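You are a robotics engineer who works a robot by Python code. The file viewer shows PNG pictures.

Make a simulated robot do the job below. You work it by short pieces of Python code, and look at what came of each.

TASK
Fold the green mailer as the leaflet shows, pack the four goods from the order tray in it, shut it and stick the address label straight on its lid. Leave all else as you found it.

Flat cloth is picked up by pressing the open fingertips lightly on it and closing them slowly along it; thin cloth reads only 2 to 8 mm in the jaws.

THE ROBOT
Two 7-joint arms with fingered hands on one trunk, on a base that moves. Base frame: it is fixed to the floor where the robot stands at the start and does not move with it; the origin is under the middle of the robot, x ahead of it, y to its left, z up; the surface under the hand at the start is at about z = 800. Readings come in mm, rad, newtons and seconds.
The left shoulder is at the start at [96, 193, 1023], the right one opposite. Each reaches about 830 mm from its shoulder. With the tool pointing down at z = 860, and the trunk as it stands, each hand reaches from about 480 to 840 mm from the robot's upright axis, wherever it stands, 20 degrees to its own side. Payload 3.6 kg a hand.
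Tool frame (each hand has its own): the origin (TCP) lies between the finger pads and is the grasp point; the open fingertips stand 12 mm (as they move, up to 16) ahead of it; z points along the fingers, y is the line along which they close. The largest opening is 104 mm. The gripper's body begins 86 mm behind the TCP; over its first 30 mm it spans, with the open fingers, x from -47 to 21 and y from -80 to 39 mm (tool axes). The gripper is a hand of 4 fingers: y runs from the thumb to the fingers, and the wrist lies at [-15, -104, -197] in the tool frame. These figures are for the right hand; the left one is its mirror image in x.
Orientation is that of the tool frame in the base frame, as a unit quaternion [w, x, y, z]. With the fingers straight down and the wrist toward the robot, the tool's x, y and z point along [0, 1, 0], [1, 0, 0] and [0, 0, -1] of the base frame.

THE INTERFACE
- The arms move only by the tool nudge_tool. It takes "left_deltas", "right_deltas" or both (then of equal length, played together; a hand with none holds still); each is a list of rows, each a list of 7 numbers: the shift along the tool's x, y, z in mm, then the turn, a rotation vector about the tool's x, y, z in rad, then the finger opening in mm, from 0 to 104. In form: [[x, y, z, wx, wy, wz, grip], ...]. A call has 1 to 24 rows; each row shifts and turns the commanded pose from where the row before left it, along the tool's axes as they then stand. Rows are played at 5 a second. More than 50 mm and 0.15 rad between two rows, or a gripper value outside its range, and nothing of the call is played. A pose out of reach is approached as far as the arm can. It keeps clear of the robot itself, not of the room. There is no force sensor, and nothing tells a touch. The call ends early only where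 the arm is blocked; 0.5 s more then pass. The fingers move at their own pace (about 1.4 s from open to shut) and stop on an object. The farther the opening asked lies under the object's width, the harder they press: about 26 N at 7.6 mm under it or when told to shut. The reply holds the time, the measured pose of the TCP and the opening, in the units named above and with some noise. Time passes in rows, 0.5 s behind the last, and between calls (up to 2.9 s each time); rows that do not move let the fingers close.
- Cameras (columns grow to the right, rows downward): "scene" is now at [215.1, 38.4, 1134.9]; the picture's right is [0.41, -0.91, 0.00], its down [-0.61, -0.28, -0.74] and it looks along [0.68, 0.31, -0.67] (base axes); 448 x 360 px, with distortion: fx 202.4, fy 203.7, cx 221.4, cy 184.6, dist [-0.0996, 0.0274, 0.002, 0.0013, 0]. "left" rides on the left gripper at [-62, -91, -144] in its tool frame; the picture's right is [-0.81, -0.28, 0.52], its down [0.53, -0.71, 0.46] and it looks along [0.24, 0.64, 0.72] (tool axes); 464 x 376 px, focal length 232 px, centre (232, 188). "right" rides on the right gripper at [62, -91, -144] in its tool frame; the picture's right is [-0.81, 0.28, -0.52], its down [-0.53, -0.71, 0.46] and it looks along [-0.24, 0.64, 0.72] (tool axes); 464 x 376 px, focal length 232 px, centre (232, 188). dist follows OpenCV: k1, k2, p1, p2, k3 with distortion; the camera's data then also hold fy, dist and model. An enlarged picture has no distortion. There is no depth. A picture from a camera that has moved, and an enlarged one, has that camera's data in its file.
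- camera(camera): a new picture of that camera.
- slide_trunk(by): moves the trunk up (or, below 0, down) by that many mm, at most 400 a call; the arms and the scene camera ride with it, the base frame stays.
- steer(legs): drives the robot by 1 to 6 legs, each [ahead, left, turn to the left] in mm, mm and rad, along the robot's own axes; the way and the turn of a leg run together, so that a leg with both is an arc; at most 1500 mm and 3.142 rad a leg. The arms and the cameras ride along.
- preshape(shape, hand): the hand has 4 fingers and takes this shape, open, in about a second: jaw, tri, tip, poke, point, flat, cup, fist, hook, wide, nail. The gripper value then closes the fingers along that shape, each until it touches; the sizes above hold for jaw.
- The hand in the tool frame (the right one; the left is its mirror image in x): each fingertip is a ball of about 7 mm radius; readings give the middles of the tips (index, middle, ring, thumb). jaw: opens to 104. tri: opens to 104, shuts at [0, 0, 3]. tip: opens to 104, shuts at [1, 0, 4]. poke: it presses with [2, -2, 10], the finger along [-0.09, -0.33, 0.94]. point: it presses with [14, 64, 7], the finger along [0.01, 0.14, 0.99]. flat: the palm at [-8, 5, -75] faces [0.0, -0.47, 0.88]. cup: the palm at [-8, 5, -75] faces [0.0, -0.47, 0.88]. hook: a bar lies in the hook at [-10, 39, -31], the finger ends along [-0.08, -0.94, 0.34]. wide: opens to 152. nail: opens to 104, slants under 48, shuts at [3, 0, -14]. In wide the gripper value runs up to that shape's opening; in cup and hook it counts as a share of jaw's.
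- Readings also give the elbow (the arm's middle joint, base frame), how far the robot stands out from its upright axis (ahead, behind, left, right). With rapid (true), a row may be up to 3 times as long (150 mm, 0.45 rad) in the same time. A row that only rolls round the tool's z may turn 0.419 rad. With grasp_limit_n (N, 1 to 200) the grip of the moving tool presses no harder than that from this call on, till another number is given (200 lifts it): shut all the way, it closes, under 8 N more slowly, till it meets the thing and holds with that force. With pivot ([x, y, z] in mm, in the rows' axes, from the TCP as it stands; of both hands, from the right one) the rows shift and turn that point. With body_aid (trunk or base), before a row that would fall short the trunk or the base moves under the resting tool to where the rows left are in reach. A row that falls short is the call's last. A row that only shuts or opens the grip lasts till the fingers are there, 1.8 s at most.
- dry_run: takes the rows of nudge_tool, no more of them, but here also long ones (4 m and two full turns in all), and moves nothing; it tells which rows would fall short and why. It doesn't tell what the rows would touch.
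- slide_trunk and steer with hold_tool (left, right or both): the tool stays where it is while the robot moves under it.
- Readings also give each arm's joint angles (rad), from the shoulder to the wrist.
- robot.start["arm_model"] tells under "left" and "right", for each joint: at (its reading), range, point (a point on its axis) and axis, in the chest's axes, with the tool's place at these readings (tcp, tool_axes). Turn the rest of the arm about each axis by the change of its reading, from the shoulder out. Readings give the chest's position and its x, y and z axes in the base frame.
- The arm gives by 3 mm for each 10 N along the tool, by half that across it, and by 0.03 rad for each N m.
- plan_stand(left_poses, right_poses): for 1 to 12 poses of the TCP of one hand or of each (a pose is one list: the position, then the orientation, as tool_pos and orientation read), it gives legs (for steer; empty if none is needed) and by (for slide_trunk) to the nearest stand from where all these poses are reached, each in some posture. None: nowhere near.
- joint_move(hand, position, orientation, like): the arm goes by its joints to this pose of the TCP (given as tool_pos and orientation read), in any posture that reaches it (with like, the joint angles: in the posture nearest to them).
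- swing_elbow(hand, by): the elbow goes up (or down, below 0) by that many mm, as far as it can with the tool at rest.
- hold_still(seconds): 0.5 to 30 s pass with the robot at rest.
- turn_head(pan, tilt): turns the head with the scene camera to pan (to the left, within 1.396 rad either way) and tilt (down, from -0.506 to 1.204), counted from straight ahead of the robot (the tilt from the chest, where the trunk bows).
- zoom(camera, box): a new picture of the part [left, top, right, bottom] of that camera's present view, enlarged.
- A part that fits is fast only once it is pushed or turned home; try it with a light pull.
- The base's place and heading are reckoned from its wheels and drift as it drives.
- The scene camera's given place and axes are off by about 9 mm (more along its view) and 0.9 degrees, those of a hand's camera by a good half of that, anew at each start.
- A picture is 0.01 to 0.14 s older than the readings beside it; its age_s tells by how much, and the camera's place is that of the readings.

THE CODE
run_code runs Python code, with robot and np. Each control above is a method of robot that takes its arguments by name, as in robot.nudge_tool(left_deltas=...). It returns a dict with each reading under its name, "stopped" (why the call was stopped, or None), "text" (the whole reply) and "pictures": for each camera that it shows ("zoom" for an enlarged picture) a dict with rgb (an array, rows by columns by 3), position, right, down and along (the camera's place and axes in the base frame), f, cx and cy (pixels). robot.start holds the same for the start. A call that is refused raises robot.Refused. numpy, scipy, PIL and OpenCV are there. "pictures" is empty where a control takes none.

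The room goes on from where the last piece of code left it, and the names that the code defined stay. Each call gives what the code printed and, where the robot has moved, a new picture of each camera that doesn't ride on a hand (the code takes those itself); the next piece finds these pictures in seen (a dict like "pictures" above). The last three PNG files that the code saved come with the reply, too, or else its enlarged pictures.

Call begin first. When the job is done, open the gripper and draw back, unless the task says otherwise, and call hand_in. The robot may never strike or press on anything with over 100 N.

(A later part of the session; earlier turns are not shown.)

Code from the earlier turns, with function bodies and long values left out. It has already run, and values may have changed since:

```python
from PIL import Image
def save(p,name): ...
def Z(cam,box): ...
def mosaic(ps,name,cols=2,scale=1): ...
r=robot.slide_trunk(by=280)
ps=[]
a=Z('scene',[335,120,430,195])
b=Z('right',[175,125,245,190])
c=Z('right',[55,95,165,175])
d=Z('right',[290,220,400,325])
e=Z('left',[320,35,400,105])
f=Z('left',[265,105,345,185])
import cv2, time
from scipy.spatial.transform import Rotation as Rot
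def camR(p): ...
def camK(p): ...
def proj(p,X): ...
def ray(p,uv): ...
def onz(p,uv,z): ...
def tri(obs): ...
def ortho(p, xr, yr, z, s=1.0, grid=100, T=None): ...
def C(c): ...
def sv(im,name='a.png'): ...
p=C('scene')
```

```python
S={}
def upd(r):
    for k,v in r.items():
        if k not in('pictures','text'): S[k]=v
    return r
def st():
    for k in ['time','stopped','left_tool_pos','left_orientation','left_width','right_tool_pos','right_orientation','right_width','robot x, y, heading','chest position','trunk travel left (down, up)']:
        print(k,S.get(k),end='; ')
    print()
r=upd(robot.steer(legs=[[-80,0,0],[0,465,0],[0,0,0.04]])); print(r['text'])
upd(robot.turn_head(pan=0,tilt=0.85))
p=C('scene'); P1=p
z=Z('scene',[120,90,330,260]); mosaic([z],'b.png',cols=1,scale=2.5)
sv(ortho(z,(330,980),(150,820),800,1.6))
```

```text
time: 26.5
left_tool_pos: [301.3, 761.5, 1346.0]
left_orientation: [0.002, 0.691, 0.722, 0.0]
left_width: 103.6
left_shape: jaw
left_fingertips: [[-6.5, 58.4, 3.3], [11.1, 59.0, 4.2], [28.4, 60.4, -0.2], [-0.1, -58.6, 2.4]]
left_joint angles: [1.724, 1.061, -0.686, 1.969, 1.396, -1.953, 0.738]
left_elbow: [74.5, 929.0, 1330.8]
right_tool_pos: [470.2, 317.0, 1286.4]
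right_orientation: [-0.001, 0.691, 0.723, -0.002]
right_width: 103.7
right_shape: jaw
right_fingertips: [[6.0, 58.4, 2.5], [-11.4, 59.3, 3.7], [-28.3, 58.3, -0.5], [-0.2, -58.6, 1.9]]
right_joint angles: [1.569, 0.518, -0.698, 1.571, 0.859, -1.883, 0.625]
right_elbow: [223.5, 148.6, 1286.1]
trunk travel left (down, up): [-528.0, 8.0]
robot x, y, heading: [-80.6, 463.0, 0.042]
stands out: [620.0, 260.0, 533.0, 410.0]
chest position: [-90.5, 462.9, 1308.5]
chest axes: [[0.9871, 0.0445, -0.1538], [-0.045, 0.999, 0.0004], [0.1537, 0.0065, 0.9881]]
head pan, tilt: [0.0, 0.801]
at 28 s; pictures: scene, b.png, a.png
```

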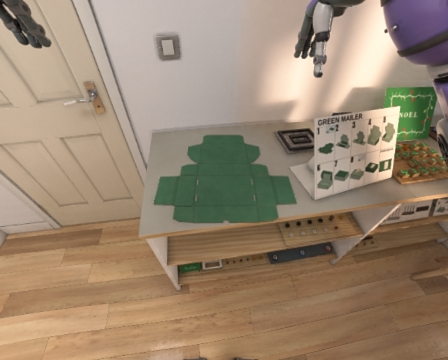

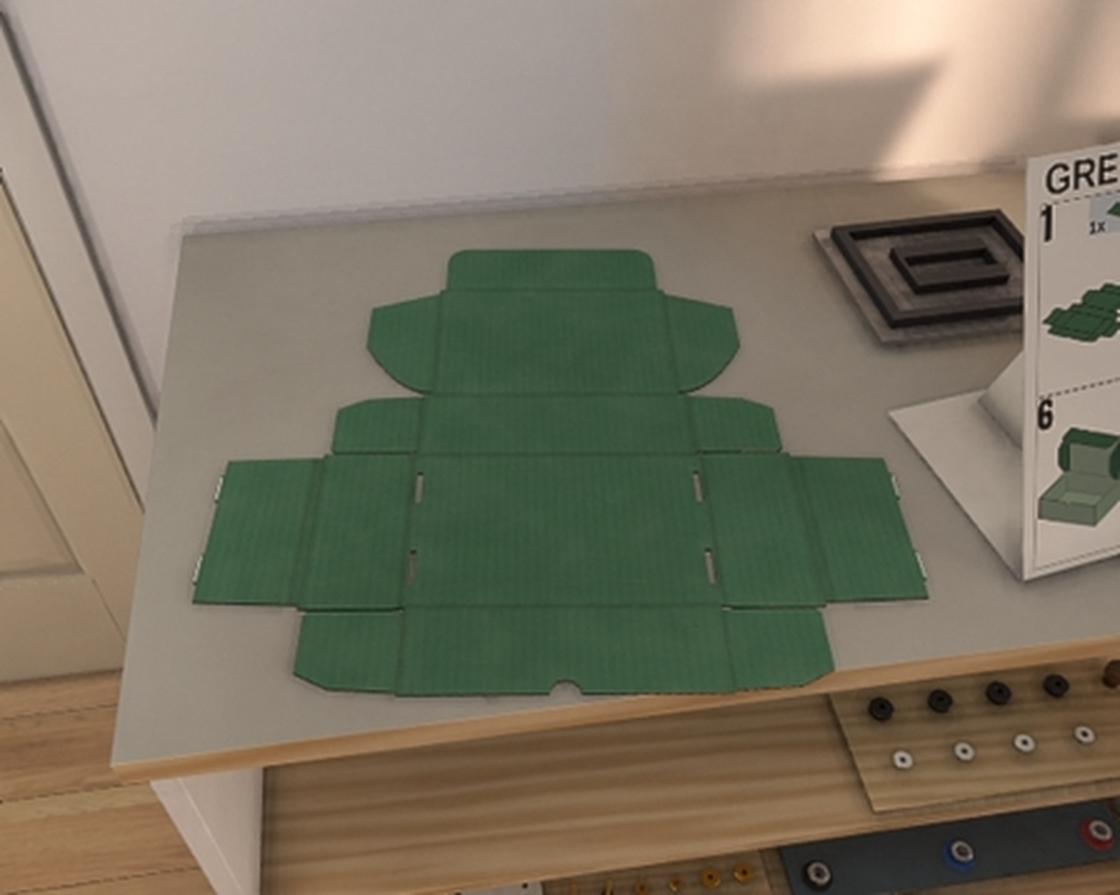

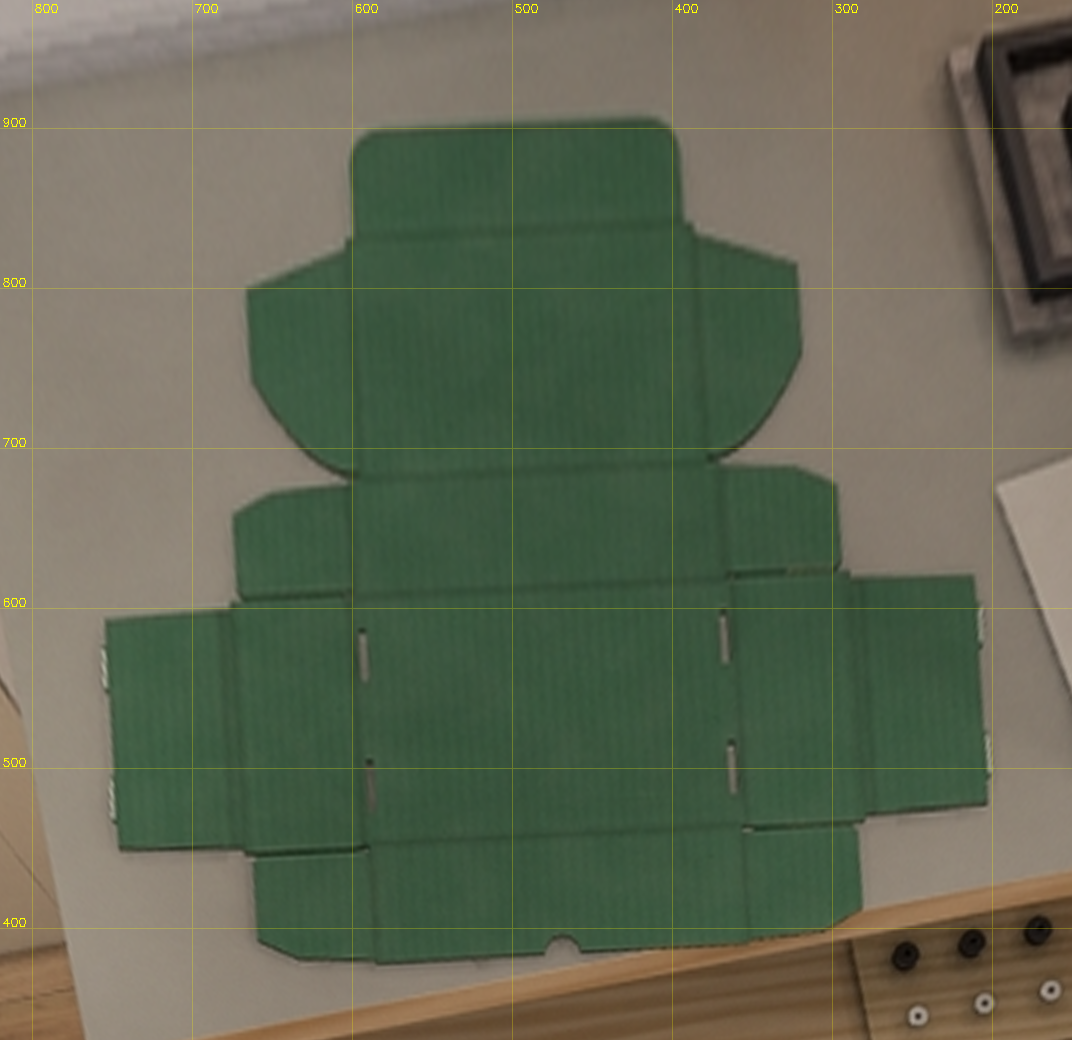

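```python
from scipy.optimize import least_squares
AM=robot.start['arm_model']
def q2R(q): return Rot.from_quat([q[1],q[2],q[3],q[0]]).as_matrix()
def R2q(R):
    q=Rot.from_matrix(R).as_quat(); return [float(q[3]),float(q[0]),float(q[1]),float(q[2])]
def rv(v): return Rot.from_rotvec(v).as_matrix()
def Rx(d): return rv([np.radians(d),0,0])
def Ry(d): return rv([0,np.radians(d),0])
def Rz(d): return rv([0,0,np.radians(d)])
RD=np.array([[0,1,0],[1,0,0],[0,0,-1.]]).T
def V(*a): return np.array(a,float)
def meas(h): return np.array(S[h+'_tool_pos'],float), q2R(S[h+'_orientation'])
def chest(): return np.array(S['chest position'],float), np.array(S['chest axes'],float).T
def fk(h,q,ch=None,full=False):
    m=AM[h]; R=np.eye(3); t=np.zeros(3); pts=[]
    for i in range(7):
        a=np.array(m['axis'][i]); a=a/np.linalg.norm(a); c=np.array(m['point'][i])
        pts.append(R@c+t)
        Ri=cv2.Rodrigues(a*(q[i]-m['at'][i]))[0]
        t=t+R@(c-Ri@c); R=R@Ri
    cp,cR=ch if ch is not None else chest()
    P=cp+cR@(R@np.array(m['tcp'])+t); RR=cR@R@np.array(m['tool_axes']).T
    if full: return P,RR,np.array(pts)@cR.T+cp
    return P,RR
def ik(h,P,R,q0=None,ch=None,margin=0.03,w=0.3):
    q0=np.array(S[h+'_joint angles'] if q0 is None else q0,float); rg=np.array(AM[h]['range']); lo=rg[:,0]+margin; hi=rg[:,1]-margin
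    q0=np.clip(q0,lo+1e-4,hi-1e-4)
    def f(q):
        p,r=fk(h,q,ch); return np.r_[p-P,300*cv2.Rodrigues(r@R.T)[0].ravel(),w*(q-q0)]
    s=least_squares(f,q0,bounds=(lo,hi),max_nfev=60)
    return s.x,float(np.linalg.norm(s.fun[:6]))
CMD={}; GR={'left':104,'right':104}
def rebase(hs=('left','right')):
    for h in hs: CMD[h]=meas(h)
def err(h):
    p,R=meas(h); return p-CMD[h][0], np.degrees(Rot.from_matrix(R@CMD[h][1].T).as_rotvec())
def _segs(start,g0,wps):
    out=[]; p,R=start; g=g0
    for w in wps:
        p2=p if w[0] is None else np.array(w[0],float); R2=R if len(w)<2 or w[1] is None else w[1]; g2=g if len(w)<3 or w[2] is None else w[2]
        out.append((p,R,g,p2,R2,g2)); p,R,g=p2,R2,g2
    return out
def plan(L=None,R=None,v=30,w=0.12):
    W={h:_segs(CMD[h],GR[h],x) for h,x in(('left',L),('right',R)) if x is not None}
    n=max(len(x) for x in W.values())
    for h,x in W.items():
        while len(x)<n: x.append((*x[-1][3:],*x[-1][3:]))
    poses={h:[] for h in W}
    for i in range(n):
        k=1
        for h in W:
            p,Ra,g,p2,R2,g2=W[h][i]
            k=max(k,int(np.ceil(np.linalg.norm(p2-p)/v-1e-6)),int(np.ceil(Rot.from_matrix(Ra.T@R2).magnitude()/w-1e-6)))
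        for h in W:
            p,Ra,g,p2,R2,g2=W[h][i]; d=Rot.from_matrix(Ra.T@R2).as_rotvec()
            for j in range(1,k+1): poses[h].append((p+(p2-p)*j/k,Ra@rv(d*j/k),g+(g2-g)*j/k))
    return poses
def rows_of(start,ps):
    p,R=start; rows=[]
    for p2,R2,g in ps:
        rows.append([*map(float,R.T@(p2-p)),*map(float,Rot.from_matrix(R.T@R2).as_rotvec()),float(g)]); p,R=p2,R2
    return rows
class Stop(Exception): pass
def go(L=None,R=None,v=30,w=0.12,quiet=False,**kw):
    poses=plan(L,R,v,w); n=len(next(iter(poses.values())))
    for i in range(0,n,24):
        args={h+'_deltas':rows_of(CMD[h],ps[i:i+24]) for h,ps in poses.items()}
        r=upd(robot.nudge_tool(**args,**kw)); S['last']=r
        for h,ps in poses.items():
            e=ps[i:i+24][-1]; CMD[h]=(e[0],e[1]); GR[h]=e[2]
        if r['stopped']:
            print('STOPPED',r['stopped']); print({h:(meas(h)[0],err(h)) for h in poses}); rebase(poses.keys()); raise Stop(r['stopped'])
    if not quiet:
        for h in poses: print(h,meas(h)[0],'err',err(h)[0].round(1),err(h)[1].round(1),'w',S[h+'_width'])
    return r
def dry(L=None,R=None):
    poses=plan(L,R,1e4,3.0)
    r=robot.dry_run(**{h+'_deltas':rows_of(CMD[h],ps) for h,ps in poses.items()}); print(r['text'])
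r=upd(robot.hold_still(seconds=0.5)); rebase()
for h in('left','right'):
    P,R,pts=fk(h,S[h+'_joint angles'],full=True); print(P-meas(h)[0],Rot.from_matrix(R@meas(h)[1].T).as_rotvec()); print(pts)
dry(R=[(V(470,400,1000),RD),(V(470,450,830),RD)])
dry(L=[(V(470,600,1000),RD),(V(470,550,830),RD)])
```

```text
[ 0.181 -0.241 -0.099] [0.002 0.002 0.001]
[[ -76.765  588.665 1305.926]
 [ -79.825  656.597 1305.926]
 [ -37.882  740.262 1305.831]
 [  76.584  927.211 1328.255]
 [ 127.239  891.995 1402.746]
 [ 195.53   772.813 1542.373]
 [ 228.637  774.258 1498.479]]
[-0.335  1.426  0.512] [ 0.002 -0.001  0.002]
[[ -65.551  339.715 1305.926]
 [ -62.491  271.783 1305.926]
 [  19.916  229.093 1293.283]
 [ 223.816  146.298 1284.4  ]
 [ 286.988  186.143 1345.801]
 [ 366.816  298.923 1484.61 ]
 [ 399.729  300.505 1440.576]]
every row is in reach
right fingertips at the last pose, as now bent (base frame): [[528.0, 458.0, 828.0], [529.0, 441.0, 827.0], [529.0, 424.0, 831.0], [411.0, 452.0, 829.0]]
every row is in reach
left fingertips at the last pose, as now bent (base frame): [[528.0, 544.0, 827.0], [529.0, 561.0, 826.0], [530.0, 578.0, 830.0], [411.0, 550.0, 828.0]]
at 28 s; pictures: scene
```

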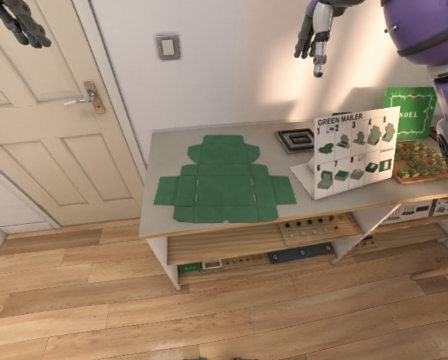

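```python
def shape(s,h):
    r=upd(robot.preshape(shape=s,hand=h)); GR[h]=152 if s=='wide' else 104; return r
def grip(h,g,**kw):
    r=upd(robot.nudge_tool(**{h+'_deltas':[[0,0,0,0,0,0,g]]},**kw)); GR[h]=g; return S[h+'_width']
def zat(cam,X,half=50,p=None):
    p=p or C(cam); uv=proj(p,X); H,W=p['rgb'].shape[:2]
    hw=half; hh=half*H/W
    u=np.clip(uv[0],hw,W-hw); v=np.clip(uv[1],hh,H-hh)
    return Z(cam,[int(round(u-hw)),int(round(v-hh)),int(round(u+hw)),int(round(v+hh))])
Rs=Rz(75)@RD
go(R=[(V(430,470,1100),Rs)],v=40)
print(S['right_joint angles'])
ps=[]
for s,g in [('jaw',104),('jaw',0),('tip',0),('nail',60),('nail',20),('nail',0),('poke',104),('point',104),('flat',104)]:
    shape(s,'right'); 
    if g<104: grip('right',g)
    print(s,g,S['right_width'],S['right_fingertips'])
    ps.append(zat('scene',V(430,465,1140),65))
mosaic(ps,'a.png',cols=3)
```

```text
right [ 430.4  470.8 1101.2] err [0.4 0.8 1.2] [ 0.1 -0.   0.2] w 103.7
[1.248, 0.375, -0.815, 1.442, 1.302, -1.435, -0.454]
jaw 104 103.7 [[6.0, 58.4, 2.5], [-11.4, 59.3, 3.7], [-28.3, 58.3, -0.5], [-0.2, -58.6, 1.9]]
jaw 0 0.0 [[6.4, 3.6, 4.2], [-10.8, 2.3, 3.6], [-26.8, 5.1, -0.4], [-1.0, -7.1, 2.7]]
tip 0 0.0 [[3.2, 1.6, 3.6], [-8.6, -2.8, -48.9], [-25.0, -7.8, -57.4], [0.3, -6.8, 2.2]]
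nail 60 59.6 [[-1.1, 37.3, -5.3], [-9.8, -4.0, -46.7], [-24.8, -6.4, -55.6], [-1.2, -37.3, -5.7]]
nail 20 19.8 [[2.9, 16.2, -14.2], [-9.8, -4.0, -46.7], [-24.8, -6.4, -55.6], [3.2, -17.3, -14.7]]
nail 0 0.0 [[4.9, 4.6, -12.7], [-9.4, -4.0, -48.3], [-24.8, -6.4, -55.6], [2.3, -6.6, -14.8]]
poke 104 0.0 [[-0.2, 10.4, 6.8], [-9.0, -3.0, -42.8], [-24.8, -6.2, -50.4], [35.5, 40.4, -30.6]]
point 104 0.0 [[13.4, 60.9, 1.7], [-9.6, -8.5, -52.3], [-24.9, -9.8, -57.1], [18.0, 33.0, -28.8]]
flat 104 0.0 [[11.4, 90.3, -17.4], [-11.1, 102.5, -15.1], [-32.8, 92.9, -19.8], [41.2, 55.5, -46.4]]
at 56 s; pictures: scene, a.png
```

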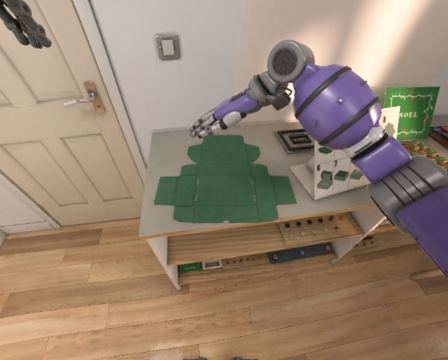

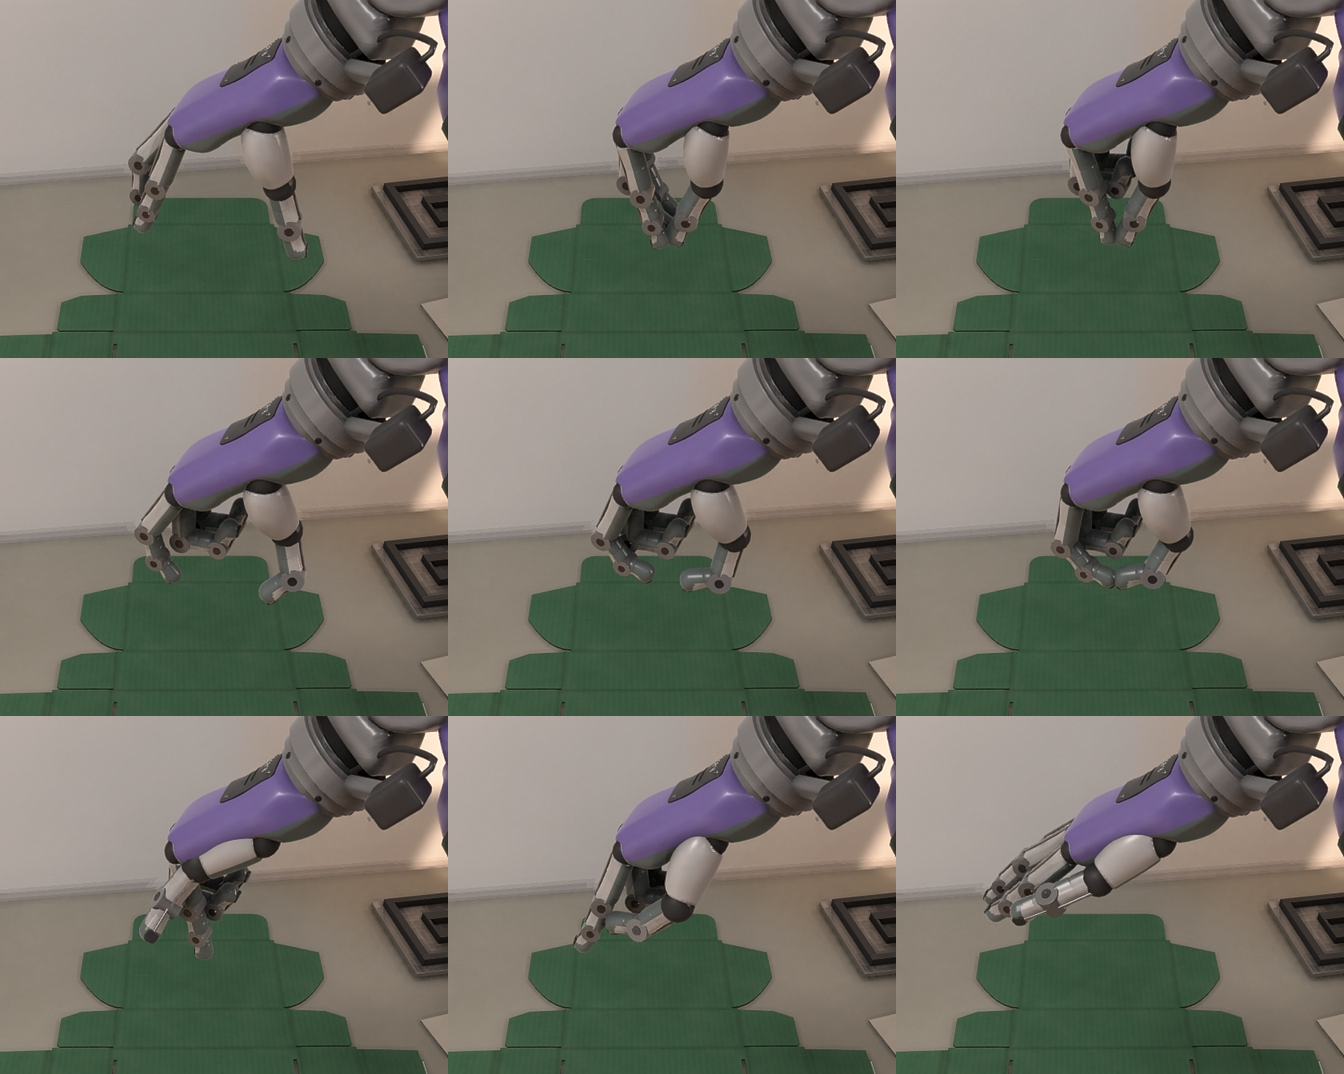

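```python
def hi(cam,box=None,n=2):
    W,H=(448,360) if cam=='scene' else (464,376)
    l,t,r_,b=box or (0,0,W,H); tiles=[]
    for i in range(n):
        for j in range(n):
            m=3
            bx=[max(0,int(l+(r_-l)*j/n)-m),max(0,int(t+(b-t)*i/n)-m),min(W,int(l+(r_-l)*(j+1)/n)+m),min(H,int(t+(b-t)*(i+1)/n)+m)]
            tiles.append(Z(cam,bx))
    f=np.mean([t_['f'] for t_ in tiles])
    ex=np.array([[(0-t_['cx'])/t_['f'],(0-t_['cy'])/t_['f'],(t_['rgb'].shape[1]-1-t_['cx'])/t_['f'],(t_['rgb'].shape[0]-1-t_['cy'])/t_['f']] for t_ in tiles])
    x0,y0=ex[:,:2].min(0); x1,y1=ex[:,2:].max(0); w,h=int((x1-x0)*f),int((y1-y0)*f)
    out=np.zeros((h,w,3),np.uint8); U,Vv=np.meshgrid(np.arange(w)/f+x0,np.arange(h)/f+y0)
    for t_ in tiles:
        mu=(U*t_['f']+t_['cx']).astype(np.float32); mv=(Vv*t_['f']+t_['cy']).astype(np.float32)
        ok=(mu>=0)&(mv>=0)&(mu<=t_['rgb'].shape[1]-1)&(mv<=t_['rgb'].shape[0]-1)
        im=cv2.remap(np.ascontiguousarray(t_['rgb']).astype(np.uint8),mu,mv,cv2.INTER_CUBIC,borderMode=cv2.BORDER_REPLICATE); out[ok]=im[ok]
    p={k:np.mean([t_[k] for t_ in tiles],0) for k in('position','right','down','along')}
    p.update(rgb=out,f=f,cx=-x0*f,cy=-y0*f,cam=cam); return p
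shape('tip','right'); grip('right',0); shape('tip','left'); grip('left',0)
CAL=[]
def look(h,yaw,tilt=0,roll=0): return Rz(yaw)@Ry(-tilt)@Rx(roll)@RD
for P,R in [(V(430,400,1050),look(0,45,10)),(V(400,380,1000),look(0,0,10)),(V(430,330,960),look(0,-10,25)),(V(500,330,980),look(0,70,0)),(V(400,420,930),look(0,20,15,20))]:
    print(ik('right',P,R)[1])
    go(R=[(P,R)],v=40); CAL.append(hi('right'))
mosaic(CAL,'a.png',cols=3,scale=0.55)
mosaic([ortho(p,(330,950),(180,800),800,0.8) for p in CAL],'b.png',cols=3)
```

```text
0.00012654076701405927
right [ 430.3  401.6 1051.8] err [0.3 1.6 1.8] [ 0.2 -0.2  0. ] w 0.0
2.4627034715564133e-05
right [ 399.5  380.5 1001.5] err [-0.5  0.5  1.5] [ 0.2 -0.1  0.1] w 0.0
2.0443851811517657e-05
right [429.  332.6 962.6] err [-1.   2.6  2.6] [0.  0.1 0.1] w 0.0
0.02819296472060532
right [497.9 331.  981.9] err [-2.1  1.   1.9] [0.  0.1 0.2] w 0.0
0.0008932099010030597
right [399.  422.  930.7] err [-1.   2.   0.7] [ 0.2 -0.  -0.1] w 0.0
at 88 s; pictures: scene, a.png, b.png
```

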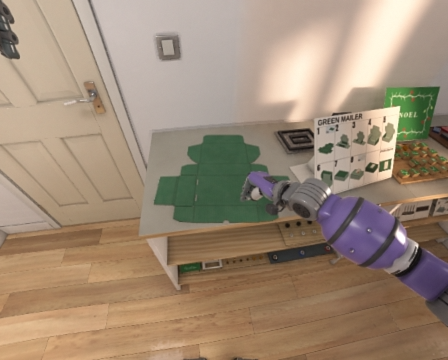

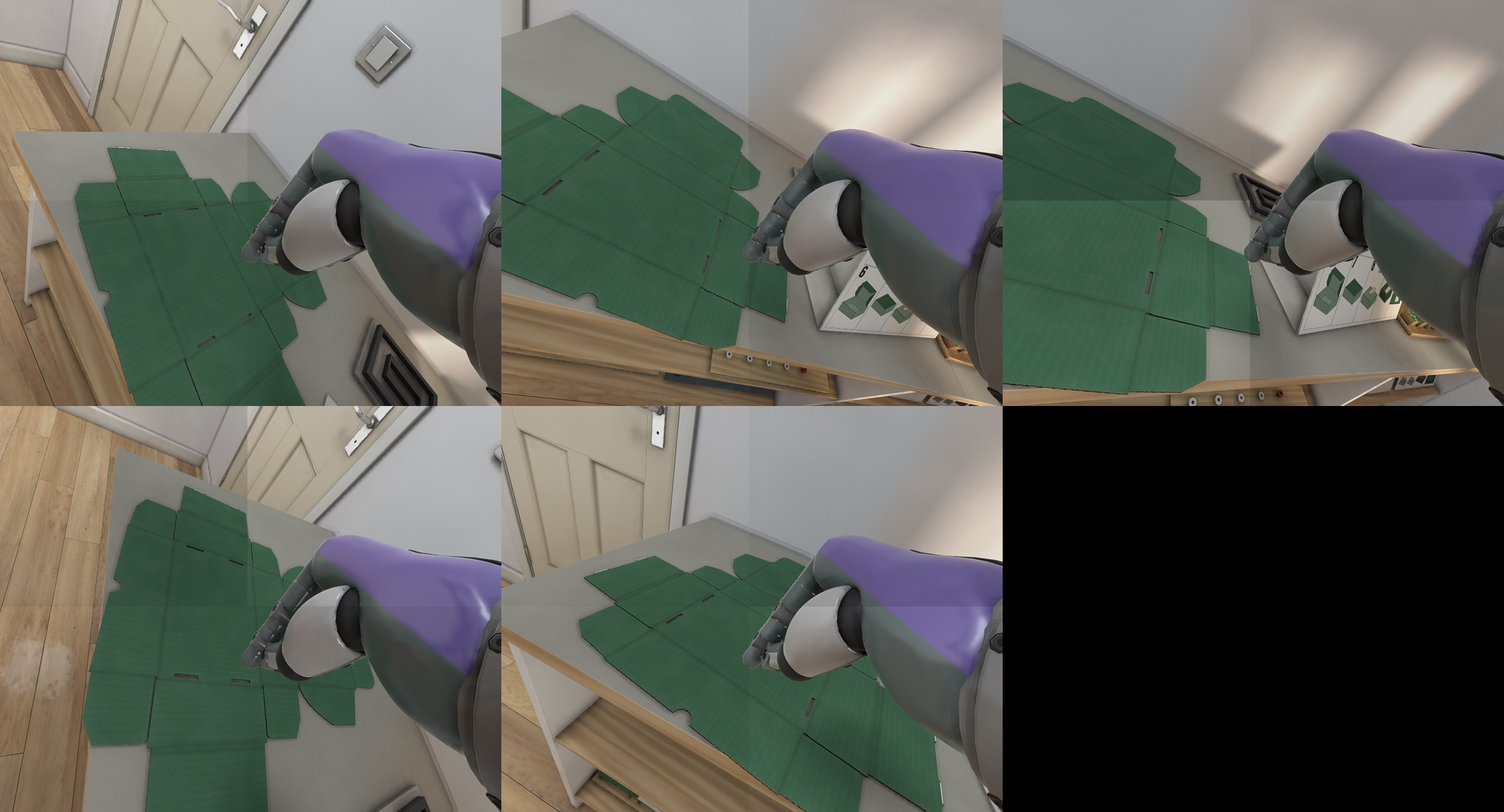

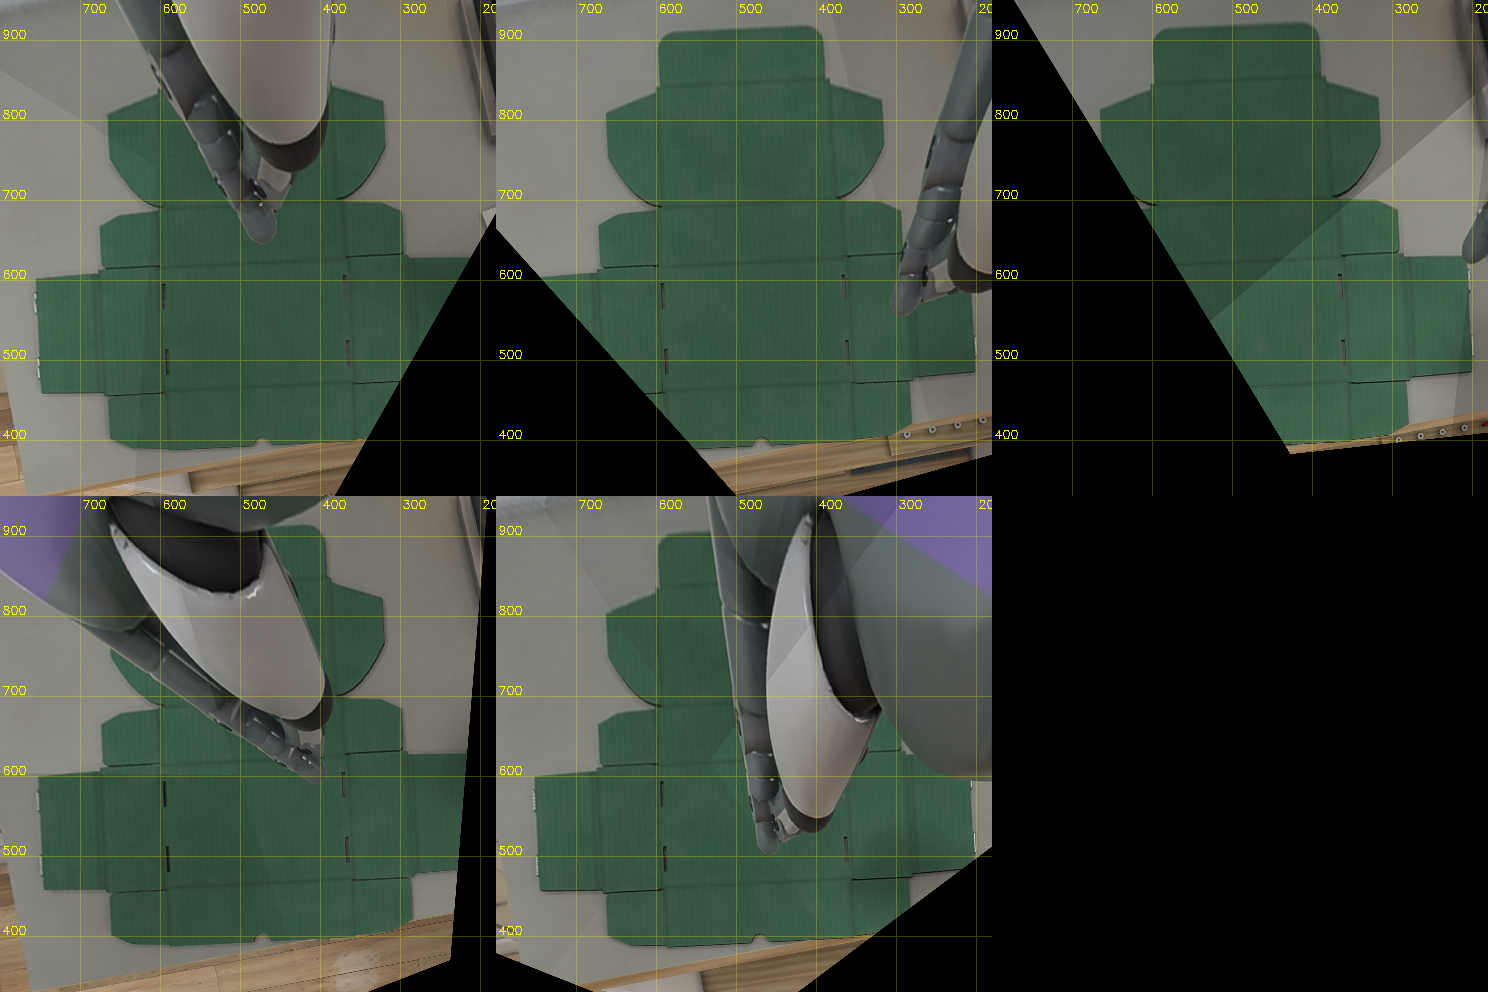

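```python
go(R=[(V(400,300,1050),look(0,20,10)),(V(400,150,1150),look(0,10,10))],v=40)
for P,R in [(V(430,560,1050),look(0,-45,10)),(V(400,580,1000),look(0,0,10)),(V(430,630,960),look(0,10,25)),(V(500,630,980),look(0,-70,0)),(V(400,540,930),look(0,-20,15,-20))]:
    go(L=[(P,R)],v=40); CAL.append(hi('left'))
go(L=[(V(380,700,1050),look(0,-10,10)),(V(350,830,1150),look(0,0,10))],v=40)
def hiX(X,half=110,n=2):
    p=C('scene'); u,v=proj(p,X); hh=half*0.8
    return hi('scene',[max(0,u-half),max(0,v-hh),min(448,u+half),min(360,v+hh)],n)
CAL.append(hiX(V(600,480,800),90))
upd(robot.turn_head(pan=0.35,tilt=1.1)); CAL.append(hiX(V(600,480,800),100))
upd(robot.turn_head(pan=-0.35,tilt=0.7)); CAL.append(hiX(V(600,480,800),100))
upd(robot.turn_head(pan=0,tilt=0.85))
upd(robot.slide_trunk(by=-200)); rebase(); st()
CAL.append(hiX(V(580,480,800),140))
mosaic([ortho(p,(330,950),(180,800),800,0.8) for p in CAL[5:]],'b.png',cols=3)
```

```text
right [ 400.   151.9 1151.8] err [0.  1.9 1.8] [ 0.3 -0.1  0.2] w 0.0
left [ 428.8  558.  1048.4] err [-1.2 -2.  -1.6] [ 0.2 -0.  -0.1] w 0.2
left [ 399.7  579.9 1000.4] err [-0.3 -0.1  0.4] [-0.1  0.2  0.1] w 0.2
left [430.3 630.  959.8] err [ 0.3  0.  -0.2] [-0.2  0.1 -0.1] w 0.2
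left [499.7 629.4 980. ] err [-0.3 -0.6  0. ] [-0.   0.1 -0.1] w 0.2
left [400.9 540.9 931.3] err [0.9 0.9 1.3] [-0.   0.1  0. ] w 0.2
left [ 350.   828.9 1150.4] err [ 0.  -1.1  0.4] [-0.2  0.   0.1] w 0.2
time 134.0; stopped None; left_tool_pos [349.8, 829.7, 951.6]; left_orientation [0.063, 0.705, 0.704, 0.062]; left_width 0.2; right_tool_pos [400.0, 152.5, 952.7]; right_orientation [0.057, 0.64, 0.763, 0.067]; right_width 0.0; robot x, y, heading [-80.6, 463.1, 0.042]; chest position [-14.7, 468.1, 1107.9]; trunk travel left (down, up) [-328.0, 208.0];
at 137 s; pictures: scene, b.png
```

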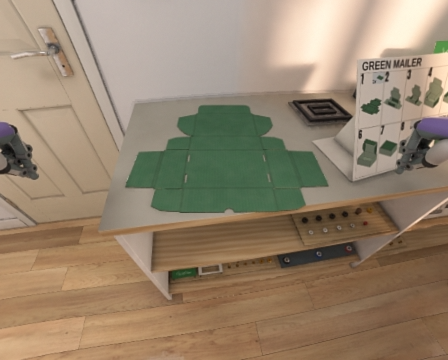

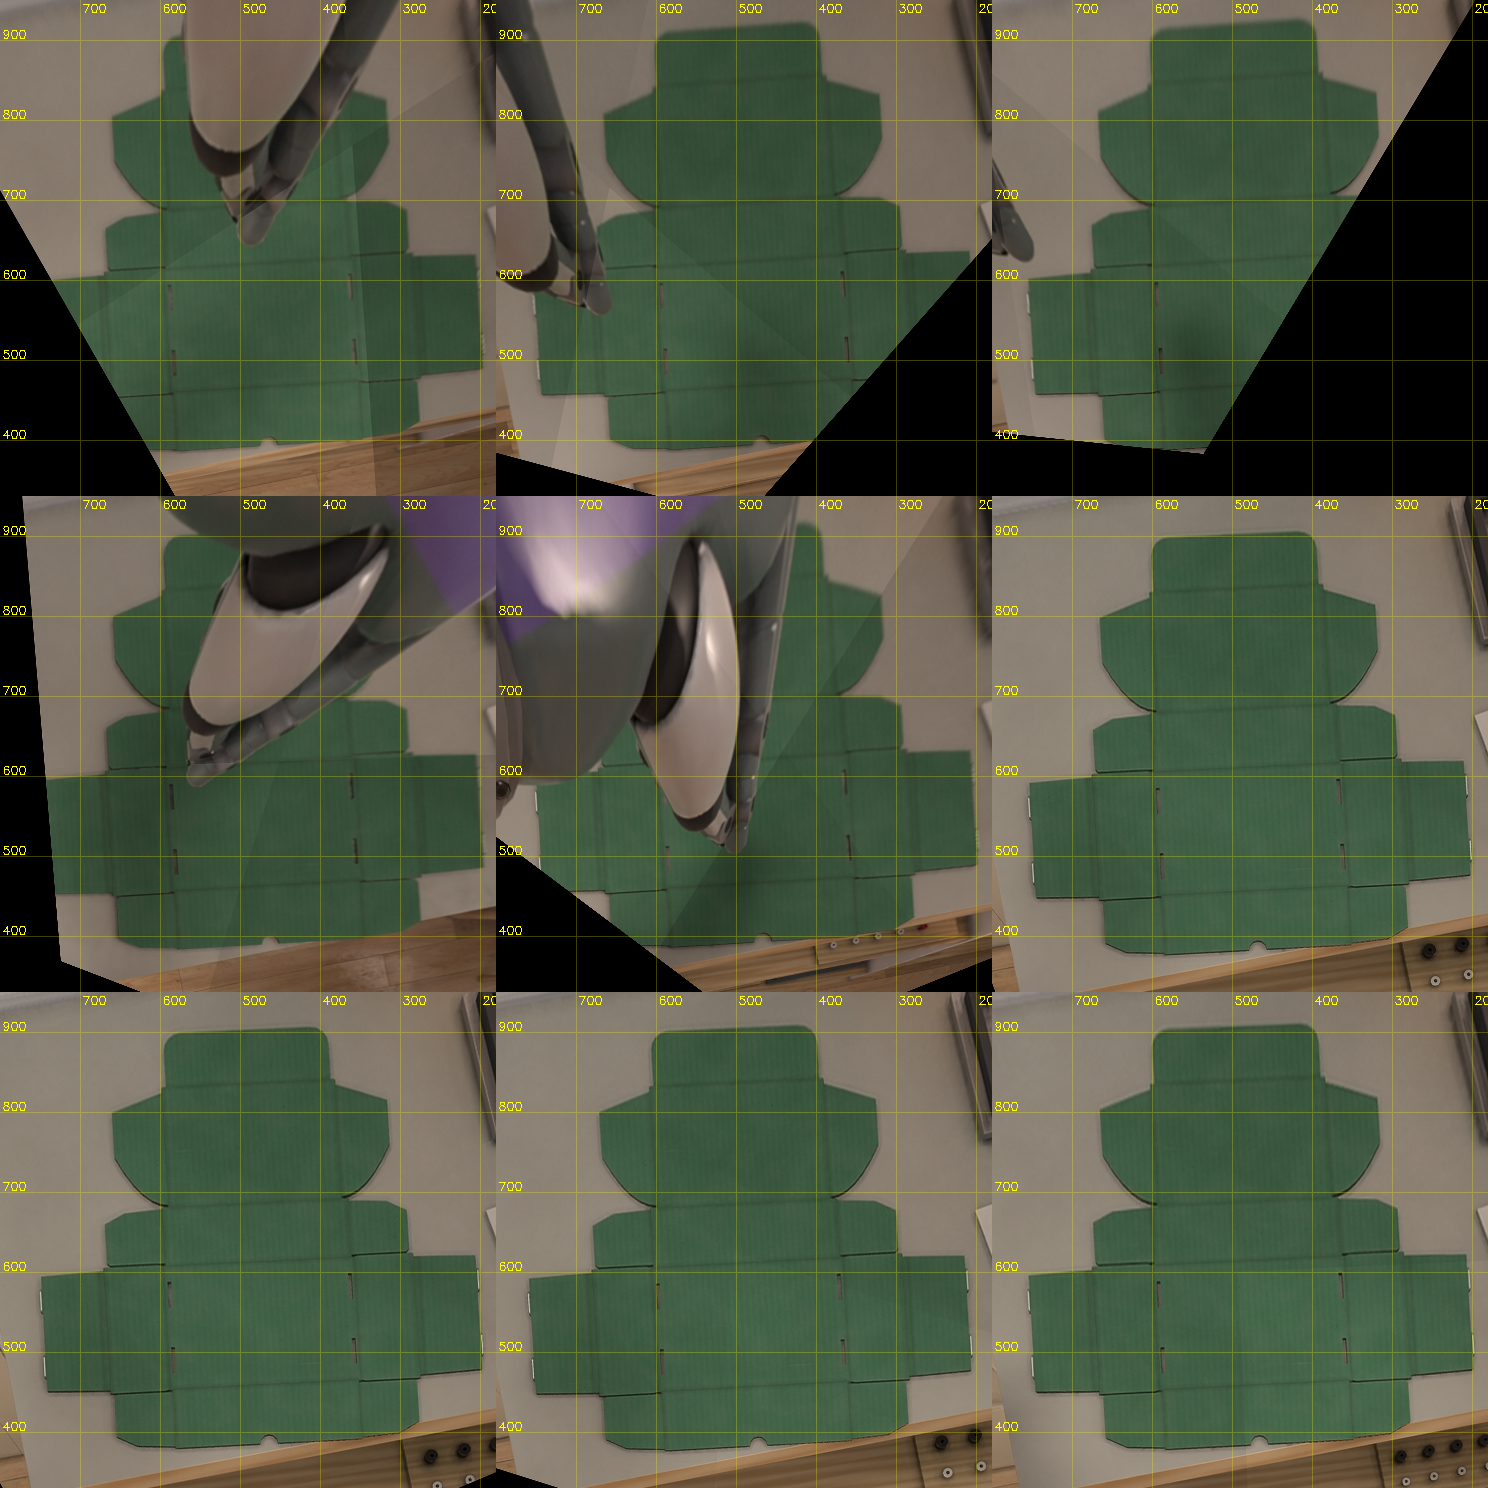

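```python
def green(im):
    im=im.astype(np.float32)+3; g=(2*im[...,1]-im[...,0]-im[...,2])/im.sum(-1)
    return np.clip(g/0.25,0,1).astype(np.float32)
def px2w(u,v): return V(980-v/1.6,820-u/1.6,800)
F0=[px2w(*x) for x in [(247,290),(797,265),(106,620),(119,851),(974,575),(987,804),(234,514),(836,484),(258,940),(562,940),(362,655),(724,637),(731,767),(370,785),(350,240),(690,228),(358,138),(672,124),(330,480),(735,458),(238,600),(843,572),(250,853),(860,822)]]
XR,YR,SC=(300,1000),(130,830),2.0
def w2o(P): return V((YR[1]-P[1])*SC,(XR[1]-P[0])*SC)
def o2w(u,v): return V(XR[1]-v/SC,YR[1]-u/SC,800)
OR=[green(ortho(p,XR,YR,800,SC,0)) for p in CAL]
obs=[]
for k,P in enumerate(F0):
    u,v=np.round(w2o(P)).astype(int); h=44 if k not in(10,11,12,13) else 46
    T=OR[10][v-h:v+h+1,u-h:u+h+1]
    for i,o in enumerate(OR):
        m=44; W=o[v-h-m:v+h+m+1,u-h-m:u+h+m+1]
        sc=cv2.matchTemplate(W,T,cv2.TM_CCOEFF_NORMED); _,mx,_,(a,b)=cv2.minMaxLoc(sc)
        if mx>(0.95 if k not in(10,11,12,13) else 0.8) and 0<a<2*m and 0<b<2*m:
            da=0.5*(sc[b,a-1]-sc[b,a+1])/(sc[b,a-1]-2*sc[b,a]+sc[b,a+1]); db=0.5*(sc[b-1,a]-sc[b+1,a])/(sc[b-1,a]-2*sc[b,a]+sc[b+1,a])
            Wp=o2w(u+a+da-m,v+b+db-m); obs.append((i,k,proj(CAL[i],Wp)))
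print(len(obs),np.bincount([o[0] for o in obs]))
cams=['right','left','scene']
def corr(p,x):
    R=camR(p).T; R2=R@rv(x[:3]); q=dict(p); q['position']=p['position']+R@x[3:6]; q['right'],q['down'],q['along']=R2.T; return q
def res(x):
    cc=x[:18].reshape(3,6); z=x[18]; XY=x[19:19+2*len(F0)].reshape(-1,2); per=x[19+2*len(F0):].reshape(-1,6)
    PP=np.c_[XY,np.full(len(XY),z)]
    pr=[proj(corr(p,cc[cams.index(p['cam'])]+per[i]*V(.002,.002,.002,.5,.5,.5)),PP) for i,p in enumerate(CAL)]
    r=[(pr[i][k]-uv)/0.8 for i,k,uv in obs]
    return np.r_[np.ravel(r),(cc/V(.01,.01,.01,5,5,6)).ravel(),per.ravel()]
x0=np.r_[np.zeros(18),800,np.array(F0)[:,:2].ravel(),np.zeros(6*len(CAL))]
s=least_squares(res,x0,loss='soft_l1',x_scale='jac',max_nfev=40)
print(s.x[:18].reshape(3,6),s.x[18],np.median(np.abs(s.fun[:2*len(obs)])),np.std(s.fun[:2*len(obs)]))
CC={c:s.x[6*i:6*i+6] for i,c in enumerate(cams)}; ZB=s.x[18]
print(s.x[19+2*len(F0):].reshape(-1,6))
```

```text
270 [17 18 14 19 16 17 21 15 20 17 24 24 24 24]
[[ 0.005 -0.002 -0.007 -2.703  2.69  -2.342]
 [-0.001 -0.003  0.003  2.703  3.307 -4.523]
 [ 0.002  0.007 -0.007 -5.901 -1.787  9.623]] 801.457149489187 0.15402399013684231 1.8261257251662675
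[[-0.527 -0.531 -0.537 -0.319  0.385 -0.255]
 [-0.33   0.059 -0.321  0.239  0.296  0.01 ]
 [ 0.046 -0.043  0.062 -0.159 -0.38   0.665]
 [ 1.097 -0.086  0.536 -0.253 -0.564 -1.647]
 [ 0.086  0.571  0.128  0.47   0.259  0.588]
 [-0.29   0.327 -0.325  0.403  0.187 -0.884]
 [-0.201  0.155  1.151  0.156  0.139  0.343]
 [ 0.174  0.225  0.335 -0.264 -0.006  0.125]
 [-0.376 -0.15  -0.44   0.016  0.007 -0.645]
 [ 0.844 -0.727 -0.321 -0.248 -0.277  0.998]
 [ 0.064  0.036 -0.028 -0.081 -0.043  0.008]
 [ 0.232  0.066  0.011  0.073 -0.203  0.08 ]
 [-0.063 -0.043 -0.091  0.023  0.145 -0.116]
 [-0.187  0.05  -0.004 -0.091  0.065  0.099]]
at 137 s; pictures: none, as the robot has not moved
```

```python
def C(c):
    p=corr(robot.camera(camera=c)['pictures'][c],CC[c]); p['cam']=c; return p
def Z(cam,box):
    p=corr(robot.zoom(camera=cam,box=[int(round(b)) for b in box])['pictures']['zoom'],CC[cam]); p['cam']=cam; return p
CALc=[corr(p,CC[p['cam']]) for p in CAL]
FP=s.x[19:19+2*len(F0)].reshape(-1,2); print(FP[10:14])
def TT(x,y,yaw,z=0):
    T=np.eye(4); T[:3,:3]=Rz(yaw); T[:3,3]=[x,y,z]; return T
c=FP[10:14].mean(0); d=(FP[10]+FP[13]-FP[11]-FP[12]); yaw=np.degrees(np.arctan2(-d[0],d[1])); print(c,yaw)
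TB=TT(*c,yaw)
sv(ortho(CALc[10],(-170,390),(-290,290),ZB,2.5,20,TB),'a.png')
mosaic([zat('scene',V(530,740,800),25),zat('scene',V(550,215,800),25),zat('scene',V(400,310,800),25),zat('scene',V(550,360,800),25)],'b.png',scale=1.5)
```

```text
[[573.079 593.678]
 [586.816 369.26 ]
 [505.63  364.826]
 [492.988 588.629]]
[539.628 479.098] 3.368208020636725
at 142 s; pictures: a.png, b.png
```

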